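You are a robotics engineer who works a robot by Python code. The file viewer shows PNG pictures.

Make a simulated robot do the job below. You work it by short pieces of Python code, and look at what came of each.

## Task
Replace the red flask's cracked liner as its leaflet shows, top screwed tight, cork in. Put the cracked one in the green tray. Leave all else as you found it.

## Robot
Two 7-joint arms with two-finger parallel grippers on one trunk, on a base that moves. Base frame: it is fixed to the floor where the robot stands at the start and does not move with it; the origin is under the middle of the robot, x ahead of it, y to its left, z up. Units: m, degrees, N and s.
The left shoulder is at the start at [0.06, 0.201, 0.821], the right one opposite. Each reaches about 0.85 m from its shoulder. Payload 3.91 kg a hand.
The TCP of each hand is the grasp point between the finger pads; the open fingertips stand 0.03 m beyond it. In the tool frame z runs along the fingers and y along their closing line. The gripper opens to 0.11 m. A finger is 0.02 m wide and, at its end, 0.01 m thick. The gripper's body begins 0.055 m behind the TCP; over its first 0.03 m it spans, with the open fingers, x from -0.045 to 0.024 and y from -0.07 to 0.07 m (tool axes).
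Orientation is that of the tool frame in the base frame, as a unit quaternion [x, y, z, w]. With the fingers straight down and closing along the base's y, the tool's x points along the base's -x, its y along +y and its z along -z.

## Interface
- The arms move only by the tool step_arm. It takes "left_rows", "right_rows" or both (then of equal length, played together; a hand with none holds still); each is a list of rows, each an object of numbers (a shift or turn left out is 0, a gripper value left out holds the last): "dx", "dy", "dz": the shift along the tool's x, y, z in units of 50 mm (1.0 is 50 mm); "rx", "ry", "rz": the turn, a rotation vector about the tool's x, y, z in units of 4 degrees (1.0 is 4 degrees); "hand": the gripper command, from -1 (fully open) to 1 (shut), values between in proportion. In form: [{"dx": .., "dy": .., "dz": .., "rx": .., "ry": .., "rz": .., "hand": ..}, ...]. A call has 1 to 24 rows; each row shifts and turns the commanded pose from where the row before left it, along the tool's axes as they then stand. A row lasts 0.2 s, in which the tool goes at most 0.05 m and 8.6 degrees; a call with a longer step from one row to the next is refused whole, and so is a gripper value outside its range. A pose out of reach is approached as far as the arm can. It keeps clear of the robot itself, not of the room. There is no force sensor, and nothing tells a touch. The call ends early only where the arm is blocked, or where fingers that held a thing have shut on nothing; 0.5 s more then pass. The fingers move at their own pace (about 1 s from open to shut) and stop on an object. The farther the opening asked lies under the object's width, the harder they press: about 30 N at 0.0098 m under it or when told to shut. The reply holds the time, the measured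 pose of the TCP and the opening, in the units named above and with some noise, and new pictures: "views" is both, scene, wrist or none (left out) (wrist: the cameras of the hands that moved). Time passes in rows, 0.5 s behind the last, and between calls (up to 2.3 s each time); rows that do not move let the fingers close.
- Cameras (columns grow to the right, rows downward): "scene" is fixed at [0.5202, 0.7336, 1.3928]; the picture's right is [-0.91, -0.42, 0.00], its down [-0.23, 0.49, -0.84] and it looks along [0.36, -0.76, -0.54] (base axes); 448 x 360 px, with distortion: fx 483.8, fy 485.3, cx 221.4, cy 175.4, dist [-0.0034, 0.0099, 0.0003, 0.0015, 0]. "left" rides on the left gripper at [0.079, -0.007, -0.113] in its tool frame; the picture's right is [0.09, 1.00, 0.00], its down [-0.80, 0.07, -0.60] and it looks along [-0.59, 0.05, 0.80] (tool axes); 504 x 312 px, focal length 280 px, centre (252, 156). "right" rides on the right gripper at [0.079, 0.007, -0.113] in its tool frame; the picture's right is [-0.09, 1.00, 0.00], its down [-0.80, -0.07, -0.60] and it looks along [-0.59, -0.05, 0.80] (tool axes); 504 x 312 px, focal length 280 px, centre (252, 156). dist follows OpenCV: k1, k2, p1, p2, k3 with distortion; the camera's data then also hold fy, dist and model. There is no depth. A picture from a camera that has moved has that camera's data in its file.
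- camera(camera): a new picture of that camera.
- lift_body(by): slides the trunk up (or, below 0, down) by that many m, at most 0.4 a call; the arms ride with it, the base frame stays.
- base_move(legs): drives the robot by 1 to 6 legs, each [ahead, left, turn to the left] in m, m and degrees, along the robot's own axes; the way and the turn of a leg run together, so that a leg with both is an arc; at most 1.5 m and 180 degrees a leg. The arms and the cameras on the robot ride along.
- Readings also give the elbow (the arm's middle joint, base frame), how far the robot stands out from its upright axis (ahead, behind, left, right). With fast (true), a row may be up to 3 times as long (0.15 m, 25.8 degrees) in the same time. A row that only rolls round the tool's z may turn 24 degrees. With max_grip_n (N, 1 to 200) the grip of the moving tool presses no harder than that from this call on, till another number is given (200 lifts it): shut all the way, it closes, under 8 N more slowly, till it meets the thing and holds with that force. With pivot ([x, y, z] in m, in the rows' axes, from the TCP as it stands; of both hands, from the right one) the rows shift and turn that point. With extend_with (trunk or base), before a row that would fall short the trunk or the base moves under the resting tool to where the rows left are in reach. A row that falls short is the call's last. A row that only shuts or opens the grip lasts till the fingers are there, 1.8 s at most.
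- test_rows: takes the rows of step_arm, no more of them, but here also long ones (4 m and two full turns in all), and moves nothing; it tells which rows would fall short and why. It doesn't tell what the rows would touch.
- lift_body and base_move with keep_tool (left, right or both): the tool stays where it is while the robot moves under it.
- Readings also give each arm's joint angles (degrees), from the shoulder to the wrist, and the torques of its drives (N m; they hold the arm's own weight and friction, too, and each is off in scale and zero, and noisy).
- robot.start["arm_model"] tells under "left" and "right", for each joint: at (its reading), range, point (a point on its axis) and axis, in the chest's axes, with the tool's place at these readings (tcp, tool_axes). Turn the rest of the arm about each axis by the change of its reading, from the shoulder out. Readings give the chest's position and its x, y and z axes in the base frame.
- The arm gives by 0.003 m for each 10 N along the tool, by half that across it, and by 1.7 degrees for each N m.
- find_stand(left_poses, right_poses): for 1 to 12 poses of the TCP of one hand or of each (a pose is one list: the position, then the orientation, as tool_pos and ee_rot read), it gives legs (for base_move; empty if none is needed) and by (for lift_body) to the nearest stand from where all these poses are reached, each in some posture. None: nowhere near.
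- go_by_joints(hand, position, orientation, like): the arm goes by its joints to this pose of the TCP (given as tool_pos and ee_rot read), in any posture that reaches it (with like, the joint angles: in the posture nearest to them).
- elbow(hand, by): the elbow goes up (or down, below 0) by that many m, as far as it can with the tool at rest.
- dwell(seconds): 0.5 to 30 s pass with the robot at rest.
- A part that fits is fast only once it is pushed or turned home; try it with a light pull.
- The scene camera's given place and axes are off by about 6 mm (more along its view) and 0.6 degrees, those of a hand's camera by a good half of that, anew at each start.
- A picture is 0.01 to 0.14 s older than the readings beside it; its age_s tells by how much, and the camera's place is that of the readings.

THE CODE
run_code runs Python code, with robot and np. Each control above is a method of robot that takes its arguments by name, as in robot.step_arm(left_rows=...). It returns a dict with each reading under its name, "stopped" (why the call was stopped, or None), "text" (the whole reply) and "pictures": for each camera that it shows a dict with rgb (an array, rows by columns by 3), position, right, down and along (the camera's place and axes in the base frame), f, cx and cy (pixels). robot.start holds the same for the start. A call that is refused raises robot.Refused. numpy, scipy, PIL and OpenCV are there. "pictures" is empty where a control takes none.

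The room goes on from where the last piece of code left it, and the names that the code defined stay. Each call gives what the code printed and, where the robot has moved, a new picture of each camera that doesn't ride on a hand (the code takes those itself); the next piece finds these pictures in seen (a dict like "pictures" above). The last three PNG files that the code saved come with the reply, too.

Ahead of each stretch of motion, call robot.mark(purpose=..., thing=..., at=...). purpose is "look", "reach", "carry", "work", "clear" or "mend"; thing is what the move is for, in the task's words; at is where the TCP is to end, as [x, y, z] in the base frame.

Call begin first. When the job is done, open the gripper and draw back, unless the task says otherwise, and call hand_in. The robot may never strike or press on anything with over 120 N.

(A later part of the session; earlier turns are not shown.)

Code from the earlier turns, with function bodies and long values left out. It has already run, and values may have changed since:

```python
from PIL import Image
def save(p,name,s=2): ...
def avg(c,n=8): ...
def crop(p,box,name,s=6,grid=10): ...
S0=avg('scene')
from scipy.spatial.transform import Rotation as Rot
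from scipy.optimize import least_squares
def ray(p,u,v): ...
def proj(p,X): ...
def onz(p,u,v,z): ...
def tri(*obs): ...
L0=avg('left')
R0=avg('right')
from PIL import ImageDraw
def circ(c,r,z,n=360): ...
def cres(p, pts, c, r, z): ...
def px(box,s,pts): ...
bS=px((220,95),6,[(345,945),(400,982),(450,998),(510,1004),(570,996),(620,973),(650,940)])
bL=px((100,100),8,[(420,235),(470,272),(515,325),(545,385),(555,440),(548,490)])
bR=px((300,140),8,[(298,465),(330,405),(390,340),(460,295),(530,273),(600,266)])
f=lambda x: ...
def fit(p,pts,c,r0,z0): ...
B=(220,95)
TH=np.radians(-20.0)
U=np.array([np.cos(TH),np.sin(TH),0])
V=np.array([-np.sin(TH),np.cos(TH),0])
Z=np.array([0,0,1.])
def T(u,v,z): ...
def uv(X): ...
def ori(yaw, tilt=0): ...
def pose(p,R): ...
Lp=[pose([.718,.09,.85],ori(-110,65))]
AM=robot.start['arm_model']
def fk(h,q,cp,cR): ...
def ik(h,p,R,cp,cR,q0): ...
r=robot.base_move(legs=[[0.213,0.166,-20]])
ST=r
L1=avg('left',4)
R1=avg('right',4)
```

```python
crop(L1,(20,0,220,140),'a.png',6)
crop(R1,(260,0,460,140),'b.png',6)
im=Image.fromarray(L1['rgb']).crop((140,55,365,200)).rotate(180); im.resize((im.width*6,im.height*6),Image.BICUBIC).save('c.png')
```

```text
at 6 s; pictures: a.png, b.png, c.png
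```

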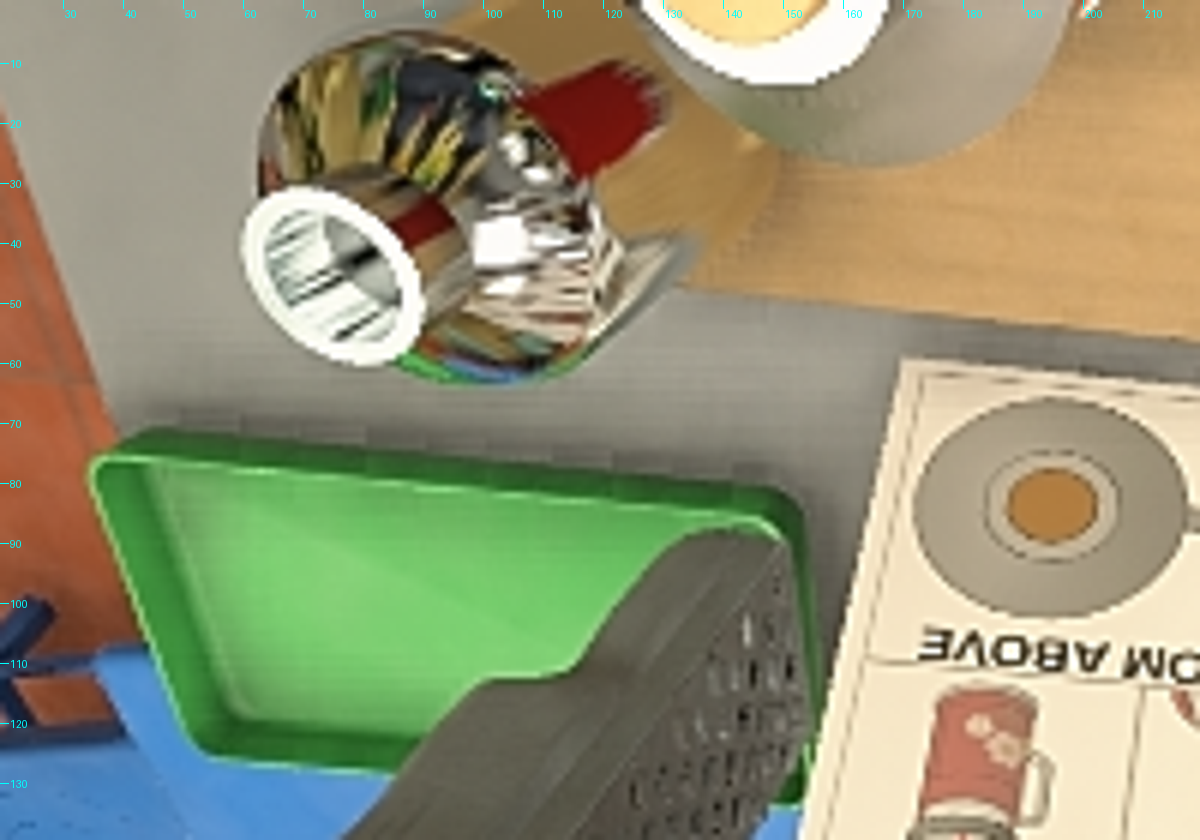

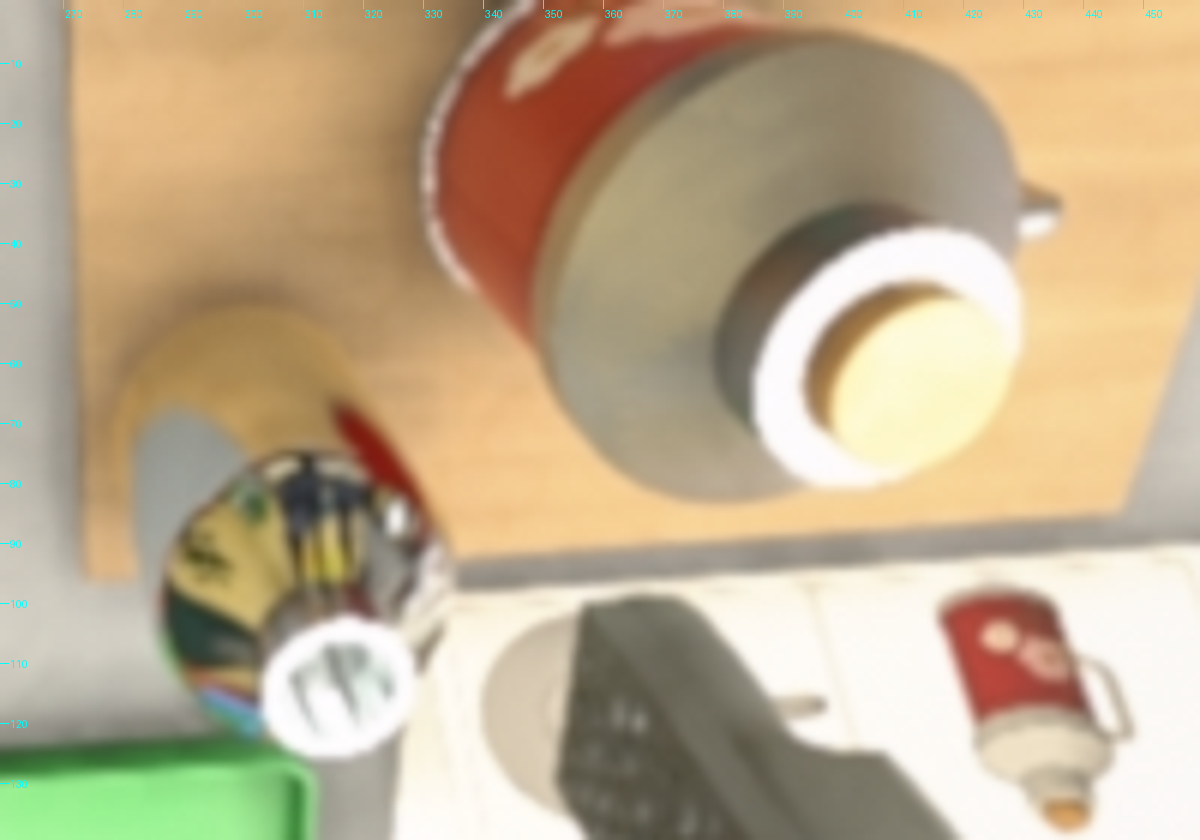

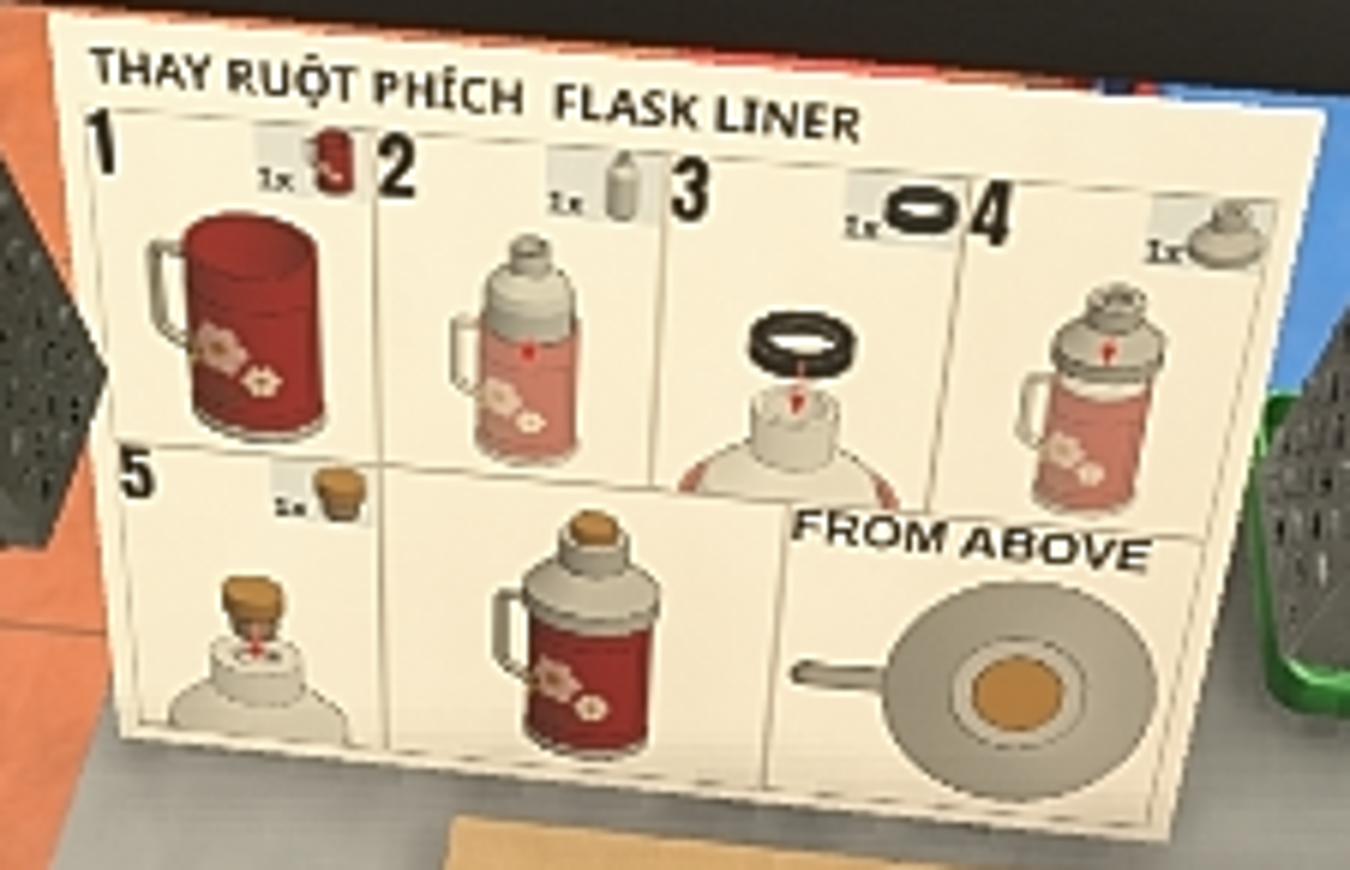

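```python
def avg(c,n=6):
    ps=[robot.camera(camera=c)['pictures'][c] for i in range(n)]
    p=dict(ps[0]); p['rgb']=np.clip(np.mean([a['rgb'].astype(float) for a in ps],0),0,255).astype(np.uint8)
    for k in ('position','right','down','along'): p[k]=np.mean([a[k] for a in ps],0)
    p['sd']=np.std([a['position'] for a in ps],0); p['cam']=c
    return p
L1=avg('left');R1=avg('right');print(L1['sd'],R1['sd'])
S0['cam']='scene';L0['cam']='left';R0['cam']='right'
l=lambda x,y:(L1,*px((20,0),6,[(x,y)])[0]); rr=lambda x,y:(R1,*px((260,0),6,[(x,y)])[0]); ss=lambda x,y:(S0,*px(B,6,[(x,y)])[0])
PTS={
'spare':[l(333,276),rr(338,687),ss(543,107)],
'cork':[rr(920,382),ss(558,207)],
'b1':[(S0,388.3,228.3),(L0,15,43.3),(R0,291.3,125.3)],
'b2':[(S0,255.3,345.3),(L0,291.3,154.5)],
'b3':[(S0,159.5,268),(L1,289.5,63.5),rr(1122,512)],
'leaf1':[l(901,359),(S0,250.2,204.3)],
'leaf2':[(L1,344.7,77),(S0,89.5,304.3)],
'leaf3':[(L1,144,180.3),(S0,202,78.8)],
'above':[l(1052,505),(S0,219,190.3)],
'flower':[(S0,310.5,236.3),(L0,150.5,161.6)],
}
for k,o in PTS.items(): X,e=tri(*o); print(k,X,uv(X),e)
for a in [(210,133),(313,126),(310,170),(218,173)]: print(uv(onz(R1,*a,.778)))
print(uv(onz(*l(90,458),.778)),uv(onz(*l(195,757),.778)),uv(onz(*l(790,520),.778)))
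print('b4',uv(onz(*rr(85,581),.755)))
print('handle',onz(*rr(1050,212),.89))
```

```text
[0. 0. 0.] [0. 0. 0.]
spare [ 0.7361 -0.1412  0.978 ] [0.74   0.1191 0.978 ] [array([-1.9,  1.7]), array([ 0.3, -3.5]), array([-1.7, -0.5])]
cork [ 0.6948 -0.0001  1.0172] [0.653  0.2376 1.0172] [array([-0.9, -3.2]), array([-2.1, -1.6])]
b1 [ 0.5416 -0.1335  0.7539] [0.5546 0.0598 0.7539] [array([-1.2, -0.2]), array([-2.4,  1.3]), array([ 1.2, -2.8])]
b2 [0.6831 0.2577 0.7556] [0.5538 0.4758 0.7556] [array([-0.1, -0.1]), array([ 0.1, -0.1])]
b3 [0.9198 0.1722 0.7567] [0.8054 0.4764 0.7567] [array([-4.3, -1.9]), array([-3. ,  0.6]), array([ 1.5, -4.1])]
leaf1 [ 0.8368 -0.0901  0.754 ] [0.8172 0.2015 0.754 ] [array([-1. , -1.5]), array([-1.7, -0.3])]
leaf2 [0.9803 0.3004 0.7562] [0.8184 0.6175 0.7562] [array([-1. , -2.2]), array([-3.1, -1.4])]
leaf3 [ 0.9774 -0.1417  1.0093] [0.9669 0.2012 1.0093] [array([-0.9, -1.6]), array([-1.4, -0.8])]
above [ 0.889  -0.0382  0.8093] [0.8485 0.2681 0.8093] [array([-0.8, -1.3]), array([-1.5, -0.4])]
flower [0.6609 0.0497 0.828 ] [0.6041 0.2727 0.828 ] [array([-0., -0.]), array([ 0., -0.])]
[ 0.8887 -0.1126  0.778 ]
[0.8906 0.1552 0.778 ]
[1.0371 0.153  0.778 ]
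[ 1.0255 -0.1132  0.778 ]
[ 0.8797 -0.1062  0.778 ] [ 1.0139 -0.1096  0.778 ] [0.8804 0.1608 0.778 ]
b4 [0.8105 0.0586 0.755 ]
handle [0.7328 0.0888 0.89  ]
at 6 s; pictures: none, as the robot has not moved
```

```python
from scipy.spatial.transform import Slerp
from scipy.ndimage import gaussian_filter1d
CMD={h:[np.array(ST[h+'_tool_pos']),Rot.from_quat(ST[h+'_ee_rot'])] for h in('left','right')}
def meas(h): return np.array(ST[h+'_tool_pos']),Rot.from_quat(ST[h+'_ee_rot'])
def g(w): return float(np.clip(1-2*w/0.11,-1,1))
def path(h,wps,v=0.04,w=7.5,n=None,blend=0.02,acc=2.0):
    """wps: list of (pos,Rot or None[,speed]); returns list of poses, eased and blended"""
    ps=[CMD[h][0]];Rs=[CMD[h][1]];ts=[0]
    for a in wps:
        p=np.array(a[0],float);R=a[1] if a[1] is not None else Rs[-1]; vv=a[2] if len(a)>2 else v
        ts.append(ts[-1]+max(np.linalg.norm(p-ps[-1])/vv,np.degrees((R*Rs[-1].inv()).magnitude())/w,1e-3));ps.append(p);Rs.append(R)
    ps=np.array(ps);ts=np.array(ts);Tt=ts[-1]
    if n is None: n=int(np.ceil(Tt+min(acc,Tt)*0.99))
    a=min(acc,n/2); k=np.linspace(0,n,n*50+1); vel=np.minimum(1,np.minimum(k/a,(n-k)/a)); s=np.r_[0,np.cumsum((vel[1:]+vel[:-1])/2)]; s=(s/s[-1]*Tt)[50::50]; s=np.minimum(s,Tt)
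    sl=Slerp(ts,Rot.concatenate(Rs)); lin=lambda t:np.array([np.interp(t,ts,ps[:,j]) for j in range(3)])
    out=[]
    for t in s:
        p=lin(t)
        for i in range(1,len(ts)-1):
            l0=np.linalg.norm(ps[i]-ps[i-1]);l1=np.linalg.norm(ps[i+1]-ps[i])
            if min(l0,l1)<1e-4 or blend==0: continue
            t0=ts[i]-(ts[i]-ts[i-1])*min(.5,blend/l0);t1=ts[i]+(ts[i+1]-ts[i])*min(.5,blend/l1)
            if t0<t<t1:
                b=0.5*(t-t0)/(ts[i]-t0) if t<ts[i] else .5+.5*(t-ts[i])/(t1-ts[i]); p=(1-b)**2*lin(t0)+2*b*(1-b)*ps[i]+b*b*lin(t1)
        out.append((p,sl(t)))
    return out
def torows(h,poses,hand=None):
    p,R=CMD[h];rows=[]
    for i,a in enumerate(poses):
        q,S=a[:2]; d=R.inv().apply(q-p)/0.05; rv=np.degrees((R.inv()*S).as_rotvec())/4
        row={k:round(float(x),5) for k,x in zip(('dx','dy','dz','rx','ry','rz'),np.r_[d,rv]) if abs(x)>1e-5}
        if len(a)>2 and a[2] is not None: row['hand']=a[2]
        elif hand is not None and i==0: row['hand']=hand
        if not row: row={'dx':0.0}
        rows.append(row);p,R=q,S
    return rows
LOG=[]
def show(hs=('left','right')):
    for h in hs:
        p,R=meas(h); print(h,p,'err mm',((p-CMD[h][0])*1000).round(1),'rot',np.degrees((R*CMD[h][1].inv()).as_rotvec()).round(2),'open',ST[h+'_opening'],'\n   q',ST[h+'_joint angles'],'tq',ST[h+'_joint torques'])
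def run(left=None,right=None,lh=None,rh=None,test=False,quiet=False,**kw):
    global ST
    D={h:list(x) for h,x in(('left',left),('right',right)) if x is not None}; n=max(len(x) for x in D.values())
    for h in D: D[h]+= [D[h][-1][:2]]*(n-len(D[h]))
    if test:
        print(n,robot.test_rows(**{h+'_rows':torows(h,D[h] if n<=24 else D[h][::-1][::2][::-1]) for h in D})['text']);return
    for i in range(0,n,24):
        args={h+'_rows':torows(h,D[h][i:i+24],(lh if h=='left' else rh) if i==0 else None) for h in D}
        r=robot.step_arm(**args,**kw); ST={**ST,**r}; LOG.append(r)
        for h in D: CMD[h]=list(D[h][i:i+24][-1][:2])
        if r['stopped']: print('STOPPED',r['stopped']); show(); raise RuntimeError(r['stopped'])
    if not quiet: print('rows',n,'t',ST['time_s'],'chest',ST['chest position']); show(D.keys())
    return r
HY=-108.0; hd=np.array([np.cos(np.radians(HY)),np.sin(np.radians(HY)),0])
pl=path('left',[(np.array([.718,.09,.885])-hd*0.075,ori(HY,88))]); print(len(pl))
pr=path('right',[([.691,.001,1.085],ori(-20))],n=len(pl))
run(pl,pr,test=True)
cp=np.array(ST['chest position']);cR=np.array(ST['chest axes']).T
q=np.array(ST['left_joint angles'])
for p,R in pl[::2]+pl[-1:]:
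    q,e=ik('left',p,R,cp,cR,q);pts=fk('left',q,cp,cR)[2];print(q.round(0),round(e,1),uv(p),uv(pts[3]),uv(pts[5]),uv(p+R.apply([.079,0,-.113])))
```

```text
18
18 every row is in reach
[-25.  27. -10.  52. -15. 105.  12.] 0.0 [0.6758 0.3811 1.2912] [0.3806 0.4494 1.4068] [0.6725 0.3849 1.4961] [0.595  0.3845 1.4028]
[-22.  18.  -9.  71. -10.  86.   4.] 0.0 [0.672  0.3837 1.246 ] [0.3405 0.4798 1.416 ] [0.6442 0.4154 1.4466] [0.5794 0.412  1.3442]
[-15.  12.  -9.  87.  -1.  67. -13.] 0.0 [0.6676 0.3868 1.1945] [0.3118 0.5017 1.4176] [0.6178 0.4526 1.3821] [0.568  0.4423 1.272 ]
[ -6.  11.  -8.  99.  16.  53. -39.] 0.0 [0.6632 0.3898 1.1429] [0.3063 0.5138 1.4148] [0.5992 0.49   1.3099] [0.564  0.4698 1.1955]
[  8.  15.  -4. 107.  37.  48. -74.] 0.0 [0.6588 0.3929 1.0913] [0.3292 0.5286 1.4038] [0.5891 0.5255 1.2312] [0.5673 0.4929 1.1164]
[  21.   24.    2.  109.   52.   52. -106.] 0.0 [0.6545 0.3959 1.0397] [0.3723 0.5589 1.3733] [0.5881 0.5569 1.148 ] [0.5774 0.5103 1.0365]
[  34.   37.    9.  105.   54.   59. -127.] 0.0 [0.6501 0.399  0.9882] [0.4138 0.605  1.3145] [0.5959 0.5823 1.0623] [0.5934 0.5209 0.9577]
[  45.   53.   19.   96.   45.   65. -137.] 0.0 [0.6457 0.402  0.9366] [0.4348 0.6543 1.2275] [0.6117 0.6003 0.9763] [0.6139 0.5244 0.8816]
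[  52.   68.   29.   85.   30.   72. -139.] 0.0 [0.6418 0.4047 0.8914] [0.435  0.6827 1.1339] [0.631  0.6091 0.9025] [0.6342 0.5216 0.8187]
[  57.   73.   36.   83.   22.   71. -134.] 0.0 [0.6413 0.4051 0.885 ] [0.42   0.6944 1.1028] [0.6341 0.6098 0.8922] [0.6373 0.5207 0.81  ]
at 6 s; pictures: scene
```

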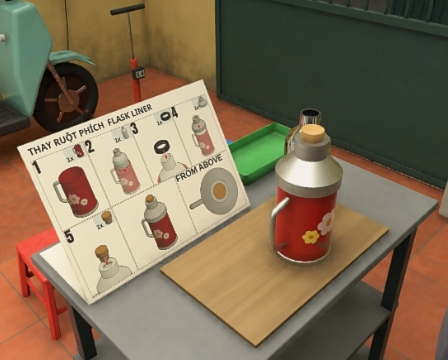

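```python
def mark(purpose,thing,at): robot.mark(purpose=purpose,thing=thing,at=[round(float(a),4) for a in at])
mark('reach','flask handle and cork',pr[-1][0])
run(pl,pr,lh=g(0.06),rh=g(0.07))
L2=avg('left');R2=avg('right');save(L2,'a.png');save(R2,'b.png')
```

```text
rows 18 t 11.0 chest [0.2454, 0.1294, 1.0995]
left [0.7397 0.1613 0.885 ] err mm [-1.5 -0.   0. ] rot [ 0.08 -0.05  0.17] open 0.0602 
   q [44.7, 66.3, 16.5, 84.0, 39.8, 78.1, -147.1] tq [-5.03, -17.74, 4.31, -0.74, 0.68, 1.09, 0.08]
right [0.6887 0.0021 1.0871] err mm [-2.3  1.1  2.1] rot [ 0.21 -0.15  0.08] open 0.0702 
   q [-30.0, 40.9, 8.6, 79.2, -22.3, 73.7, 46.0] tq [-3.54, -10.69, 2.08, -8.32, 0.05, 0.03, 0.01]
at 11 s; pictures: scene, a.png, b.png
```

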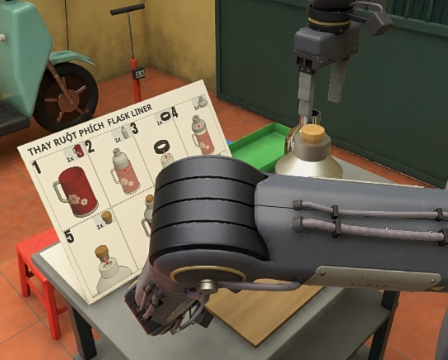

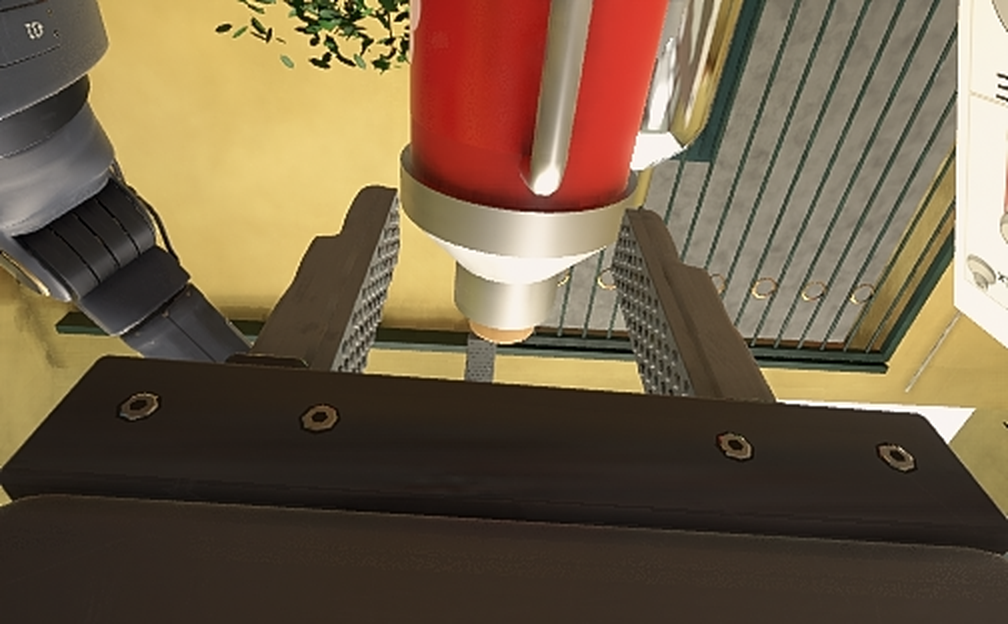

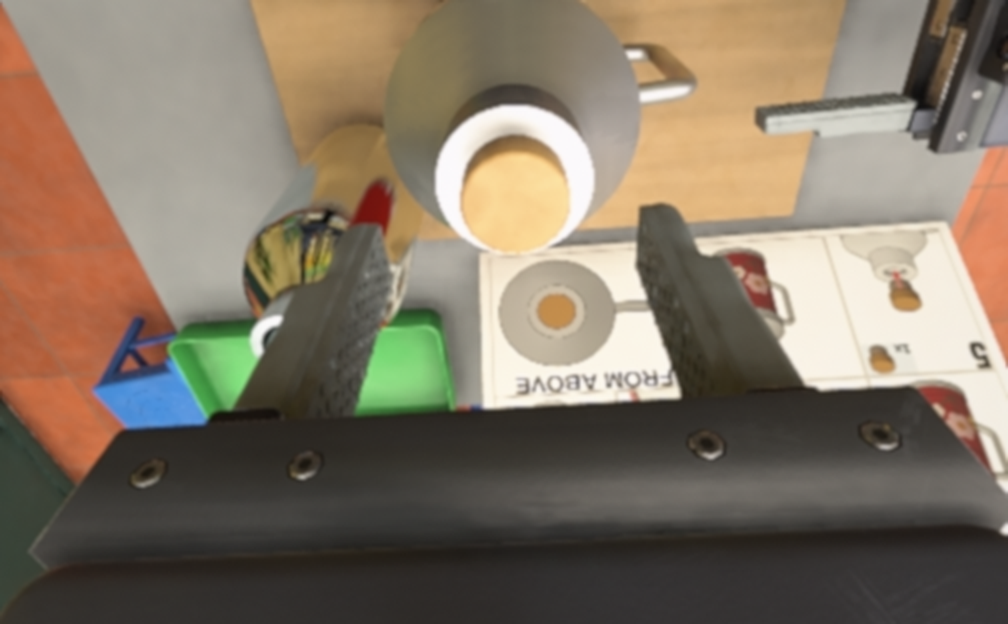

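```python
S2=avg('scene')
crop(L2,(160,0,350,190),'a.png',6)
crop(R2,(170,0,390,150),'b.png',6)
crop(S2,(260,20,400,190),'c.png',6)
```

```text
at 11 s; pictures: a.png, b.png, c.png
```

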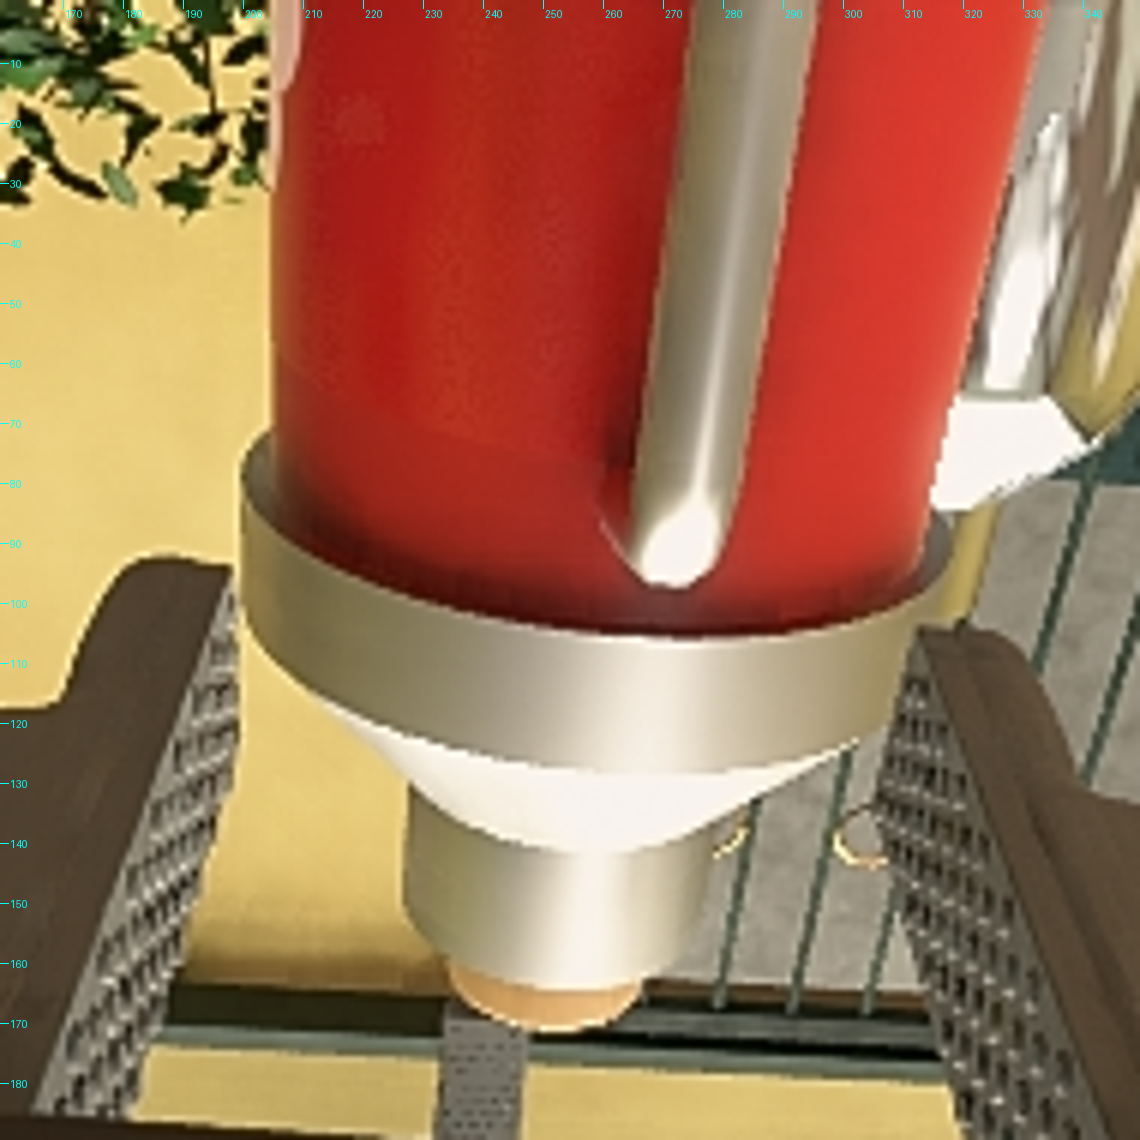

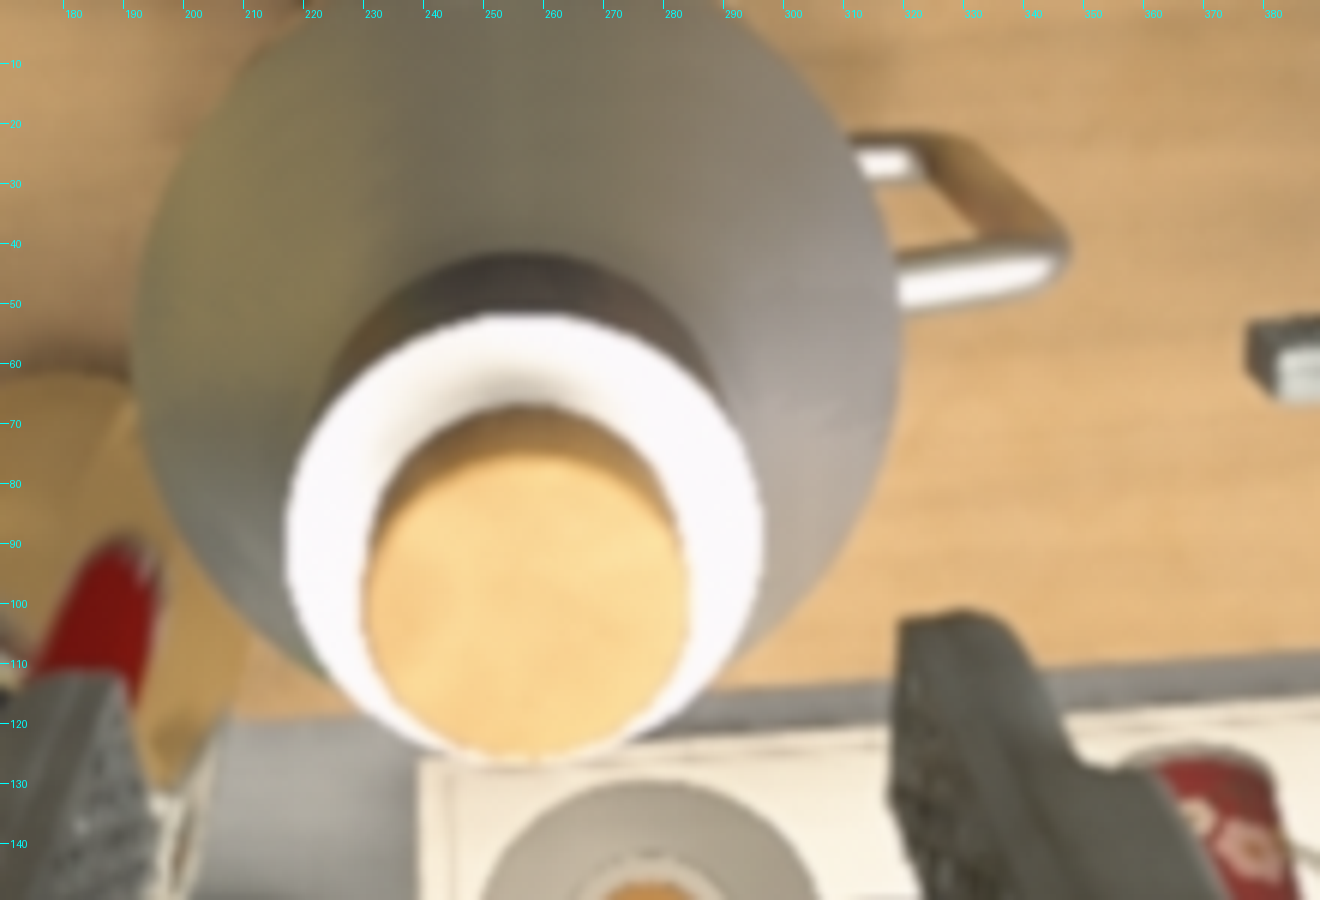

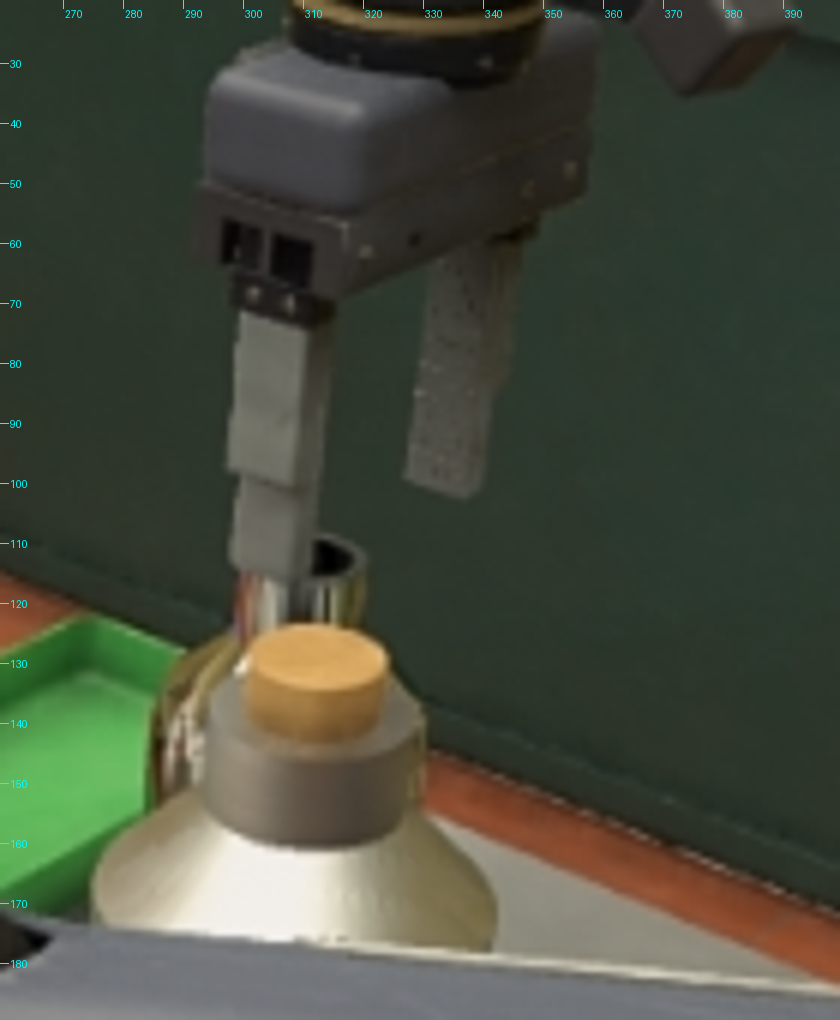

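```python
CAL={c:np.zeros(6) for c in('scene','left','right')}
def cal(p,x=None):
    if p.get('caled'): return p
    x=CAL[p['cam']] if x is None else x
    M=np.c_[p['right'],p['down'],p['along']]; M=Rot.from_matrix(M).as_matrix(); M2=M@Rot.from_rotvec(x[:3]).as_matrix()
    q=dict(p); q['position']=p['position']+M@x[3:]; q['right'],q['down'],q['along']=M2.T; q['caled']=True; return q
def pj(p,X):
    X=np.atleast_2d(X)-p['position']; z=X@p['along']; x=X@p['right']/z; y=X@p['down']/z
    if 'dist' in p:
        k1,k2,p1,p2,k3=p['dist']; r2=x*x+y*y; k=1+k1*r2+k2*r2*r2
        x,y=x*k+2*p1*x*y+p2*(r2+2*x*x),y*k+p1*(r2+2*y*y)+2*p2*x*y
    return np.c_[p['cx']+p['f']*x,p['cy']+p.get('fy',p['f'])*y]
def cdist(p,pts,c,r,z):
    q=pj(p,circ(c,r,z,241)); a=q[:-1];d=q[1:]-a; pts=np.array(pts,float)
    w=pts[:,None]-a[None]; t=np.clip((w*d).sum(2)/(d*d).sum(1),0,1); e=w-t[...,None]*d; D=np.linalg.norm(e,axis=2); i=D.argmin(1);k=np.arange(len(pts))
    return D[k,i]*np.sign((e[k,i]*(a[i]-q.mean(0))).sum(1))
for h,p in(('left',L2),('right',R2)):
    t,R=meas(h); print(h,R.inv().apply(p['position']-t),R.inv().apply([p['right'],p['down'],p['along']]))
MT={h:(meas(h)[1].inv().apply(p['position']-meas(h)[0]),meas(h)[1].inv()*Rot.from_matrix(np.c_[p['right'],p['down'],p['along']])) for h,p in(('left',L2),('right',R2))}
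def toolof(p):
    R=Rot.from_matrix(np.c_[p['right'],p['down'],p['along']])*MT[p['cam']][1].inv(); return p['position']-R.apply(MT[p['cam']][0]),R
print(toolof(L0)[0],toolof(R0)[0],toolof(L1)[0],toolof(R1)[0])
l2=lambda pts:px((160,0),6,pts); r2=lambda pts:px((170,0),6,pts); s2=lambda pts:px((260,20),6,pts); r1=lambda pts:px((260,0),6,pts); l1=lambda pts:px((20,0),6,pts); s0=lambda pts:px(B,6,pts)
CIR={ # name: (r0,z0,[(pic,pts)])
'corktop':(.02,1.016,[(S0,s0([(488,207),(510,183),(557,173),(605,184),(629,209),(605,233),(557,241),(510,232)])),(R2,r2([(363,605),(400,510),(530,453),(650,505),(690,600),(640,715),(525,760),(410,712)])),(L2,l2([(455,995),(490,1020),(545,1031),(600,1022),(635,1002)])),(R1,r1([(829,400),(870,320),(940,292),(1012,360),(970,440),(895,470)]))]),
'necktop':(.03,.998,[(S0,s0([(447,262),(480,295),(550,311),(620,298),(654,265)])),(R2,r2([(286,540),(345,395),(520,313),(690,382),(763,530),(715,665),(340,685)])),(L2,l2([(410,925),(450,960),(500,980),(560,989),(620,986),(670,968)])),(R1,r1([(754,395),(810,280),(930,226),(1022,320),(850,488),(780,460)])),(L1,l1([(640,0),(700,58),(790,87),(860,55),(886,5)]))]),
'neckbot':(.03,.97,[(S0,s0([(445,355),(480,386),(545,400),(610,388),(645,360)])),(R2,r2([(350,340),(420,280),(520,251),(620,277),(690,335)])),(L2,l2([(425,795),(480,832),(570,851),(650,846),(700,825)]))]),
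'skirttop':(.058,.937,[(S0,s0([(331,445),(370,505),(440,541),(540,556),(640,541),(715,503),(738,460)])),(R2,r2([(132,330),(160,490),(250,625),(903,330),(865,505),(770,635),(170,180),(850,145)])),(L2,l2([(270,660),(330,708),(420,745),(540,770),(660,775),(780,763),(850,745)])),(R1,r1([(560,400),(620,470),(720,503),(1018,180),(960,80),(860,37)])),(L1,l1([(700,95),(780,150),(880,168),(980,135),(1060,40)]))]),
'skirtbot':(.058,.914,[(S0,s0([(336,520),(390,580),(460,608),(540,618),(630,608),(700,570)])),(L2,l2([(243,480),(280,533),(360,580),(480,617),(600,634),(720,636),(840,621),(920,592),(952,545)]))]),
'base':(.055,.765,[(S0,bS),(L0,bL),(R0,bR)]),
}
PTS.pop('cork',None)
PTS['leaf1'].append((R2,*r2([(418,757)])[0])); PTS['b3'].append((R2,396.5,107)); PTS['leaf2'].append((R2,473,110.5)); PTS['above'].append((R2,277.7,155.2))
def tip(p,x,y): t,R=toolof(p); return t+R.apply([x,y,.03])
KN=[(R2,tip(R2,.01,.035),r2([(900,622)])[0]),(R2,tip(R2,-.01,.035),r2([(888,800)])[0]),(R2,tip(R2,.01,-.035),r2([(118,675)])[0]),
(L2,tip(L2,.01,-.03),l2([(232,567)])[0]),(L2,tip(L2,.01,.03),l2([(918,628)])[0]),(L2,tip(L2,-.01,.03),l2([(878,800)])[0]),(L2,tip(L2,-.01,-.03),l2([(240,745)])[0]),
(S2,tip(R2,-.01,-.035),s2([(403,480)])[0]),(S2,tip(R2,.01,-.035),s2([(470,499)])[0])]
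for p,X,a in KN: print(p['cam'],pj(p,X)[0]-a)
def BA():
    cams=list(CAL); pk=list(PTS); ck=list(CIR)
    x0=np.r_[np.zeros(18),.69,0,np.ravel([CIR[k][:2] for k in ck]),np.ravel([tri(*PTS[k])[0] for k in pk])]
    pics={id(p):p for p in [o[0] for k in pk for o in PTS[k]]+[o[0] for k in ck for o in CIR[k][2]] if p['cam']!='scene'}; ids=list(pics)
    n0=len(x0); x0=np.r_[x0,np.zeros(6*len(ids))]
    def f(x,rep=False):
        c={k:x[6*i:6*i+6] for i,k in enumerate(cams)}; cache={}
        def cp(p):
            if id(p) not in cache: cache[id(p)]=cal(p,c[p['cam']]+(x[n0+6*ids.index(id(p)):][:6] if id(p) in ids else 0))
            return cache[id(p)]
        res=[]
        for k in cams:
            s=1 if k=='scene' else .6; res+=list(c[k][:3]/np.radians(.45*s))+list(c[k][3:]/(np.array([.004,.004,.006])*s))
        e=x[n0:].reshape(-1,6); res+=list(e[:,:3].ravel()/np.radians(.08))+list(e[:,3:].ravel()/.0005)
        for i,k in enumerate(ck):
            r,z=x[20+2*i:22+2*i]
            for p,pts in CIR[k][2]:
                d=cdist(cp(p),pts,x[18:20],r,z); res+=list(d/.6)
                if rep: print(k,round(r,4),round(z,4),p['cam'],d.round(1))
        o=20+2*len(ck)
        for i,k in enumerate(pk):
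            X=x[o+3*i:o+3*i+3]; d=np.ravel([pj(cp(p),X)[0]-[u,v] for p,u,v in PTS[k]]); res+=list(d/.6)
            if rep: print(k,X,d.round(1))
        for p,X,a in KN:
            d=pj(cal(p,c[p['cam']]),X)[0]-a; res+=list(d/1.5)
            if rep: print('kn',d.round(1))
        return np.array(res)
    s=least_squares(f,x0,x_scale=0.001,loss='soft_l1'); f(s.x,True)
    for i,k in enumerate(cams): CAL[k]=s.x[6*i:6*i+6]; print(k,np.degrees(CAL[k][:3]),CAL[k][3:]*1000)
    cov=np.linalg.inv(s.jac.T@s.jac); print('C',s.x[18:20],np.sqrt(np.diag(cov))[18:22]); return s.x
xs=BA()
```

```text
left [ 0.0765 -0.0069 -0.1138] [[ 0.0869  0.9962  0.002 ]
 [-0.8     0.071  -0.5957]
 [-0.5936  0.0501  0.8031]]
right [ 0.0769  0.0069 -0.1114] [[-0.0878  0.9961  0.0004]
 [-0.8011 -0.0705 -0.5943]
 [-0.5921 -0.0525  0.8042]]
[0.4914 0.1751 1.0187] [ 0.4043 -0.183   1.0106] [0.7645 0.1288 1.2988] [ 0.5624 -0.18    1.2915]
right [-5.0738 -6.8877]
right [-4.5902 -4.8576]
right [-1.6092 -5.4377]
left [2.0658 0.019 ]
left [-4.6807 -1.3615]
left [-4.8255  0.2409]
left [1.5078 1.8003]
scene [-3.485  -0.2952]
scene [-4.7391 -0.0299]
corktop 0.0197 1.0134 scene [-0.3 -0.3  0.5  0.6  0.6  0.   0.3  0.5]
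corktop 0.0197 1.0134 right [-0.5 -0.2  0.1 -0.2 -0.4 -0.3 -0.  -0.7]
corktop 0.0197 1.0134 left [ 0.6  0.5  0.  -0.4  0.1]
corktop 0.0197 1.0134 right [0.1 1.2 0.9 0.5 0.7 0.3]
necktop 0.03 0.996 scene [-0.1  0.1 -0.  -0.8 -0.3]
necktop 0.03 0.996 right [ 0.1 -0.3  0.1 -0.7  0.4 -0.3  0.5]
necktop 0.03 0.996 left [ 0.  -0.1 -0.2 -0.3 -0.1 -0. ]
necktop 0.03 0.996 right [-0.   0.   0.5  0.6  0.8  0. ]
necktop 0.03 0.996 left [-0.3 -0.5  0.1  0.3 -0. ]
neckbot 0.0294 0.9666 scene [-0.3  0.  -0.1 -0.6  0.4]
neckbot 0.0294 0.9666 right [ 0.1 -0.2  0.3 -0.1  0.1]
neckbot 0.0294 0.9666 left [-0.1  0.1 -0.1 -0.1 -0.1]
skirttop 0.0599 0.9342 scene [ 0.3  0.8  0.9  0.3 -0.7 -0.5  0.4]
skirttop 0.0599 0.9342 right [ 0.1 -0.   0.1  0.  -0.2  0.2 -0.2 -0.2]
skirttop 0.0599 0.9342 left [-0.2  0.5  0.6  0.3 -0.3 -0.4  0.1]
skirttop 0.0599 0.9342 right [ 0.7 -0.5 -0.1 -0.1 -0.8  0.4]
skirttop 0.0599 0.9342 left [-0.2  0.4 -0.1 -0.5  0.1]
skirtbot 0.0594 0.9121 scene [-0.2  0.4  0.4  0.1 -0.1 -0.6]
skirtbot 0.0594 0.9121 left [-0.3 -0.2  0.2  0.3  0.1 -0.2 -0.2  0.3  0.2]
base 0.0548 0.7589 scene [ 0.6  0.3  0.  -0.1 -0.1  0.   0.3]
base 0.0548 0.7589 left [-0.3 -0.1 -0.2 -0.2 -0.1 -0.1]
base 0.0548 0.7589 right [ 0.6 -0.4 -0.1  0.3  0.2 -0.1]
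spare [ 0.7389 -0.1426  0.9743] [-0.1  0.2  0.1 -0.   0.1  0.1]
b1 [ 0.5464 -0.1349  0.7459] [-0.1  0.2 -0.1 -0.   0.1  0. ]
b2 [0.691  0.2579 0.7465] [ 0.3  0.4 -0.2  0.5]
b3 [0.9234 0.1727 0.7506] [-0.5 -0.2 -0.3  0.   0.3 -0.7 -0.2 -0. ]
leaf1 [ 0.8456 -0.097   0.7443] [ 0.2 -0.3 -0.   0.1 -0.2  0.3]
leaf2 [0.9912 0.2984 0.7454] [ 0.1  0.  -0.1 -0.1 -0.1 -0.2]
leaf3 [ 0.985  -0.1455  1.0065] [-0.1 -0.2 -0.3 -0.1]
above [ 0.8984 -0.045   0.8005] [-0.   0.2  0.2  0.1  0.1 -0. ]
flower [0.6682 0.0478 0.8207] [ 0.1  0.3 -0.1  0.2]
kn [-2.  -0.9]
kn [-2.   0.8]
kn [ 1.1 -0.2]
kn [ 1.9 -1.4]
kn [-0.9 -1.7]
kn [-1.7  0.9]
kn [1.2 1.5]
kn [-0.6 -0.8]
kn [-1.8 -0.6]
scene [-0.0563 -0.501   0.4548] [ 0.3244 -0.7055 -5.9291]
left [-0.1575 -0.1116 -0.4109] [-0.3994 -1.084   5.5882]
right [ 0.1687  0.1363 -0.2975] [-1.8202 -2.678   0.3115]
C [0.6967 0.0012] [0.0007 0.0007 0.0002 0.0009]
at 11 s; pictures: none, as the robot has not moved
```

```python
def nomR(s):
    al=np.array([-0.5926,0.0515*s,0.8038]);rt=np.array([0.0872*s,0.9962,0]);return Rot.from_matrix(np.c_[rt,np.cross(al,rt),al])
MT={'left':(np.array([.079,-.007,-.113]),nomR(1)),'right':(np.array([.079,.007,-.113]),nomR(-1))}
for p in(L0,R0,L1,R1,L2,R2): t,R=toolof(p); print(p['cam'],t,R.as_quat())
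print(CMD['left'][0],CMD['right'][0],CMD['left'][1].as_quat(),CMD['right'][1].as_quat())
e=.0007
KN=[(R2,tip(R2,.01,.035+e),r2([(900,622)])[0]),(R2,tip(R2,-.01,.035+e),r2([(888,800)])[0]),(R2,tip(R2,.01,-.035-e),r2([(118,675)])[0]),
(L2,tip(L2,.01,-.03-e),l2([(232,567)])[0]),(L2,tip(L2,.01,.03+e),l2([(918,628)])[0]),(L2,tip(L2,-.01,.03+e),l2([(878,800)])[0]),(L2,tip(L2,-.01,-.03-e),l2([(240,745)])[0]),
(S2,tip(R2,-.01,-.035-e),s2([(403,480)])[0]),(S2,tip(R2,.01,-.035-e),s2([(470,499)])[0])]
import io,contextlib
with contextlib.redirect_stdout(io.StringIO()) as o: xs=BA()
print('\n'.join(a[:70] for a in o.getvalue().split('\n')))
print('left tip in R2',(pj(cal(R2),[tip(L2,x,y) for x in(-.01,.01) for y in(.03,.04)])-[170,0]+.5)*6)
print('corner',tri((cal(R2),*r2([(1035,260)])[0]),(cal(L2),*l2([(680,535)])[0])))
print('bar',onz(cal(R2),*r2([(900,281)])[0],.89))
```

```text
left [0.494  0.1749 1.0196] [-0.0007  1.      0.0002 -0.0008]
right [ 0.4064 -0.1832  1.0089] [0.0005 1.     0.0009 0.    ]
left [0.767  0.1278 1.2996] [ 0.171   0.9853  0.0009 -0.0009]
right [ 0.5643 -0.1808  1.2898] [ 0.173   0.9849  0.0002 -0.0006]
left [0.7398 0.1621 0.8877] [ 0.5819  0.4231 -0.5616  0.4087]
right [0.6906 0.0012 1.0854] [0.1734 0.9849 0.0018 0.0006]
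[0.7412 0.1613 0.885 ] [0.691 0.001 1.085] [ 0.582   0.4228 -0.562   0.4083] [ 0.1736  0.9848 -0.      0.    ]
corktop 0.0197 1.0149 scene [-0.3 -0.4  0.4  0.6  0.6  0.1  0.4  0.6]
corktop 0.0197 1.0149 right [-0.5 -0.2  0.1 -0.3 -0.5 -0.3  0.  -0.7]
corktop 0.0197 1.0149 left [ 0.7  0.6  0.1 -0.4  0. ]
corktop 0.0197 1.0149 right [0.  1.2 0.9 0.5 0.7 0.3]
necktop 0.0301 0.9976 scene [-0.1  0.2  0.1 -0.8 -0.3]
necktop 0.0301 0.9976 right [ 0.1 -0.3  0.1 -0.8  0.3 -0.3  0.5]
necktop 0.0301 0.9976 left [ 0.1 -0.  -0.2 -0.3 -0.1 -0.1]
necktop 0.0301 0.9976 right [-0.   0.   0.5  0.5  0.8  0. ]
necktop 0.0301 0.9976 left [-0.2 -0.4  0.2  0.4 -0.1]
neckbot 0.0294 0.9681 scene [-0.3  0.1 -0.  -0.5  0.4]
neckbot 0.0294 0.9681 right [ 0.1 -0.1  0.3 -0.1  0.1]
neckbot 0.0294 0.9681 left [-0.   0.1 -0.1 -0.1 -0.2]
skirttop 0.0599 0.9359 scene [ 0.2  0.8  1.   0.4 -0.6 -0.5  0.3]
skirttop 0.0599 0.9359 right [ 0.  -0.1  0.   0.  -0.2  0.1 -0.2 -0.1]
skirttop 0.0599 0.9359 left [-0.1  0.5  0.6  0.3 -0.2 -0.3  0.1]
skirttop 0.0599 0.9359 right [ 0.7 -0.5 -0.1 -0.1 -0.8  0.4]
skirttop 0.0599 0.9359 left [-0.2  0.4 -0.  -0.5  0.1]
skirtbot 0.0596 0.9137 scene [-0.3  0.4  0.4  0.1 -0.1 -0.6]
skirtbot 0.0596 0.9137 left [-0.3 -0.3  0.2  0.3  0.1 -0.2 -0.2  0.3  
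base 0.0546 0.7605 scene [ 0.7  0.3  0.  -0.1 -0.1  0.   0.3]
base 0.0546 0.7605 left [-0.3 -0.1 -0.2 -0.2 -0.1 -0.1]
base 0.0546 0.7605 right [ 0.6 -0.4 -0.1  0.3  0.2 -0.1]
spare [ 0.7394 -0.1422  0.9757] [-0.1  0.2  0.1 -0.1  0.1  0.1]
b1 [ 0.547  -0.1344  0.7474] [-0.1  0.2 -0.1  0.   0.1  0.1]
b2 [0.6917 0.258  0.7482] [ 0.2  0.3 -0.2  0.5]
b3 [0.9235 0.1732 0.7528] [-0.5 -0.1 -0.4  0.   0.3 -0.7 -0.2 -0. ]
leaf1 [ 0.8456 -0.096   0.7465] [ 0.2 -0.2  0.   0.1 -0.1  0.3]
leaf2 [0.9913 0.2988 0.7478] [ 0.1 -0.  -0.1 -0.2 -0.1 -0.2]
leaf3 [ 0.9849 -0.1449  1.0082] [-0.1 -0.2 -0.3 -0.1]
above [ 0.8985 -0.0442  0.8026] [-0.1  0.3  0.2  0.1  0.1 -0.1]
flower [0.6689 0.048  0.8222] [ 0.1  0.2 -0.1  0.1]
kn [-3.1 -0.6]
kn [-2.9  0.4]
kn [ 0.6 -0. ]
kn [ 0.8 -0.3]
kn [-0.5 -0.7]
kn [-1.3  1.6]
kn [0.2 2.3]
kn [-1.1  0.3]
kn [-2.4  0.5]
scene [-0.0315 -0.494   0.4956] [-0.2596 -1.5944 -5.9357]
left [-0.0236 -0.0455 -0.3021] [-0.9107  1.6377  5.0559]
right [ 0.162   0.1687 -0.2896] [-1.5464 -1.5214 -0.8954]
C [0.6972 0.0016] [0.0006 0.0007 0.0002 0.0009]

left tip in R2 [[1286.1228  348.5269]
 [1277.2279  404.1448]
 [1249.0421  315.0905]
 [1241.2763  368.5318]]
corner (array([0.7296, 0.0889, 0.8863]), [array([0.1, 0.3]), array([-0.4, -0.2])])
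bar [0.7214 0.0656 0.89  ]
at 11 s; pictures: none, as the robot has not moved
```

```python
C=np.array([.6972,.0016]); ZB=0.749
HP=np.array([.7296,.0889,.880])+V*0.003+np.array([.0008,-.0003,0])
pl=path('left',[(HP,ori(-110,90))],v=.025)
pr=path('right',[([*C,1.031],ori(-20))],n=len(pl))
mark('reach','flask handle',HP)
run(pl+[(*pl[-1],1.0)],pr)
L3=avg('left');R3=avg('right')
def overlay(p,circs,name,box=None,s=3,pts=()):
    p=cal(p); box=box or (0,0,p['rgb'].shape[1],p['rgb'].shape[0]); crop(p,box,name,s,10 if s>3 else 20); im=Image.open(name); d=ImageDraw.Draw(im)
    for c,r,z in circs:
        for a in (pj(p,circ(c,r,z,73))-box[:2]+.5)*s: d.ellipse([a[0]-1,a[1]-1,a[0]+1,a[1]+1],fill=(0,255,0))
    for X in pts:
        a=(pj(p,X)[0]-box[:2]+.5)*s; d.ellipse([a[0]-2,a[1]-2,a[0]+2,a[1]+2],fill=(255,0,255))
    im.save(name)
FL=lambda c,dz=0:[(c,.03,.9976+dz),(c,.0297,.968+dz),(c,.0598,.936+dz),(c,.0597,.9137+dz)]
overlay(L3,FL(C)+[(C,.0197,1.015)],'a.png',(120,0,400,210),5)
overlay(R3,FL(C)+[(C,.0197,1.015)],'b.png',(140,0,420,220),5)
print(toolof(L3)[0],toolof(R3)[0])
```

```text
rows 6 t 13.5 chest [0.2458, 0.13, 1.1033]
left [0.7306 0.092  0.881 ] err mm [-0.8  0.6  1. ] rot [-0.05  0.07  0.26] open 0.0117 
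   q [38.5, 71.7, 18.6, 83.4, 42.8, 73.3, -147.5] tq [-5.05, -17.37, 4.29, -0.51, 0.75, 0.87, 0.04]
right [0.6958 0.004  1.0318] err mm [-1.4  2.4  0.8] rot [ 0.21 -0.15  0.08] open 0.0702 
   q [-28.6, 45.5, 7.3, 82.5, -23.8, 65.7, 46.8] tq [-3.79, -11.67, 1.77, -7.46, 0.01, -0.02, -0.05]
[0.7314 0.0928 0.8831] [0.6954 0.001  1.0315]
at 14 s; pictures: scene, a.png, b.png
```

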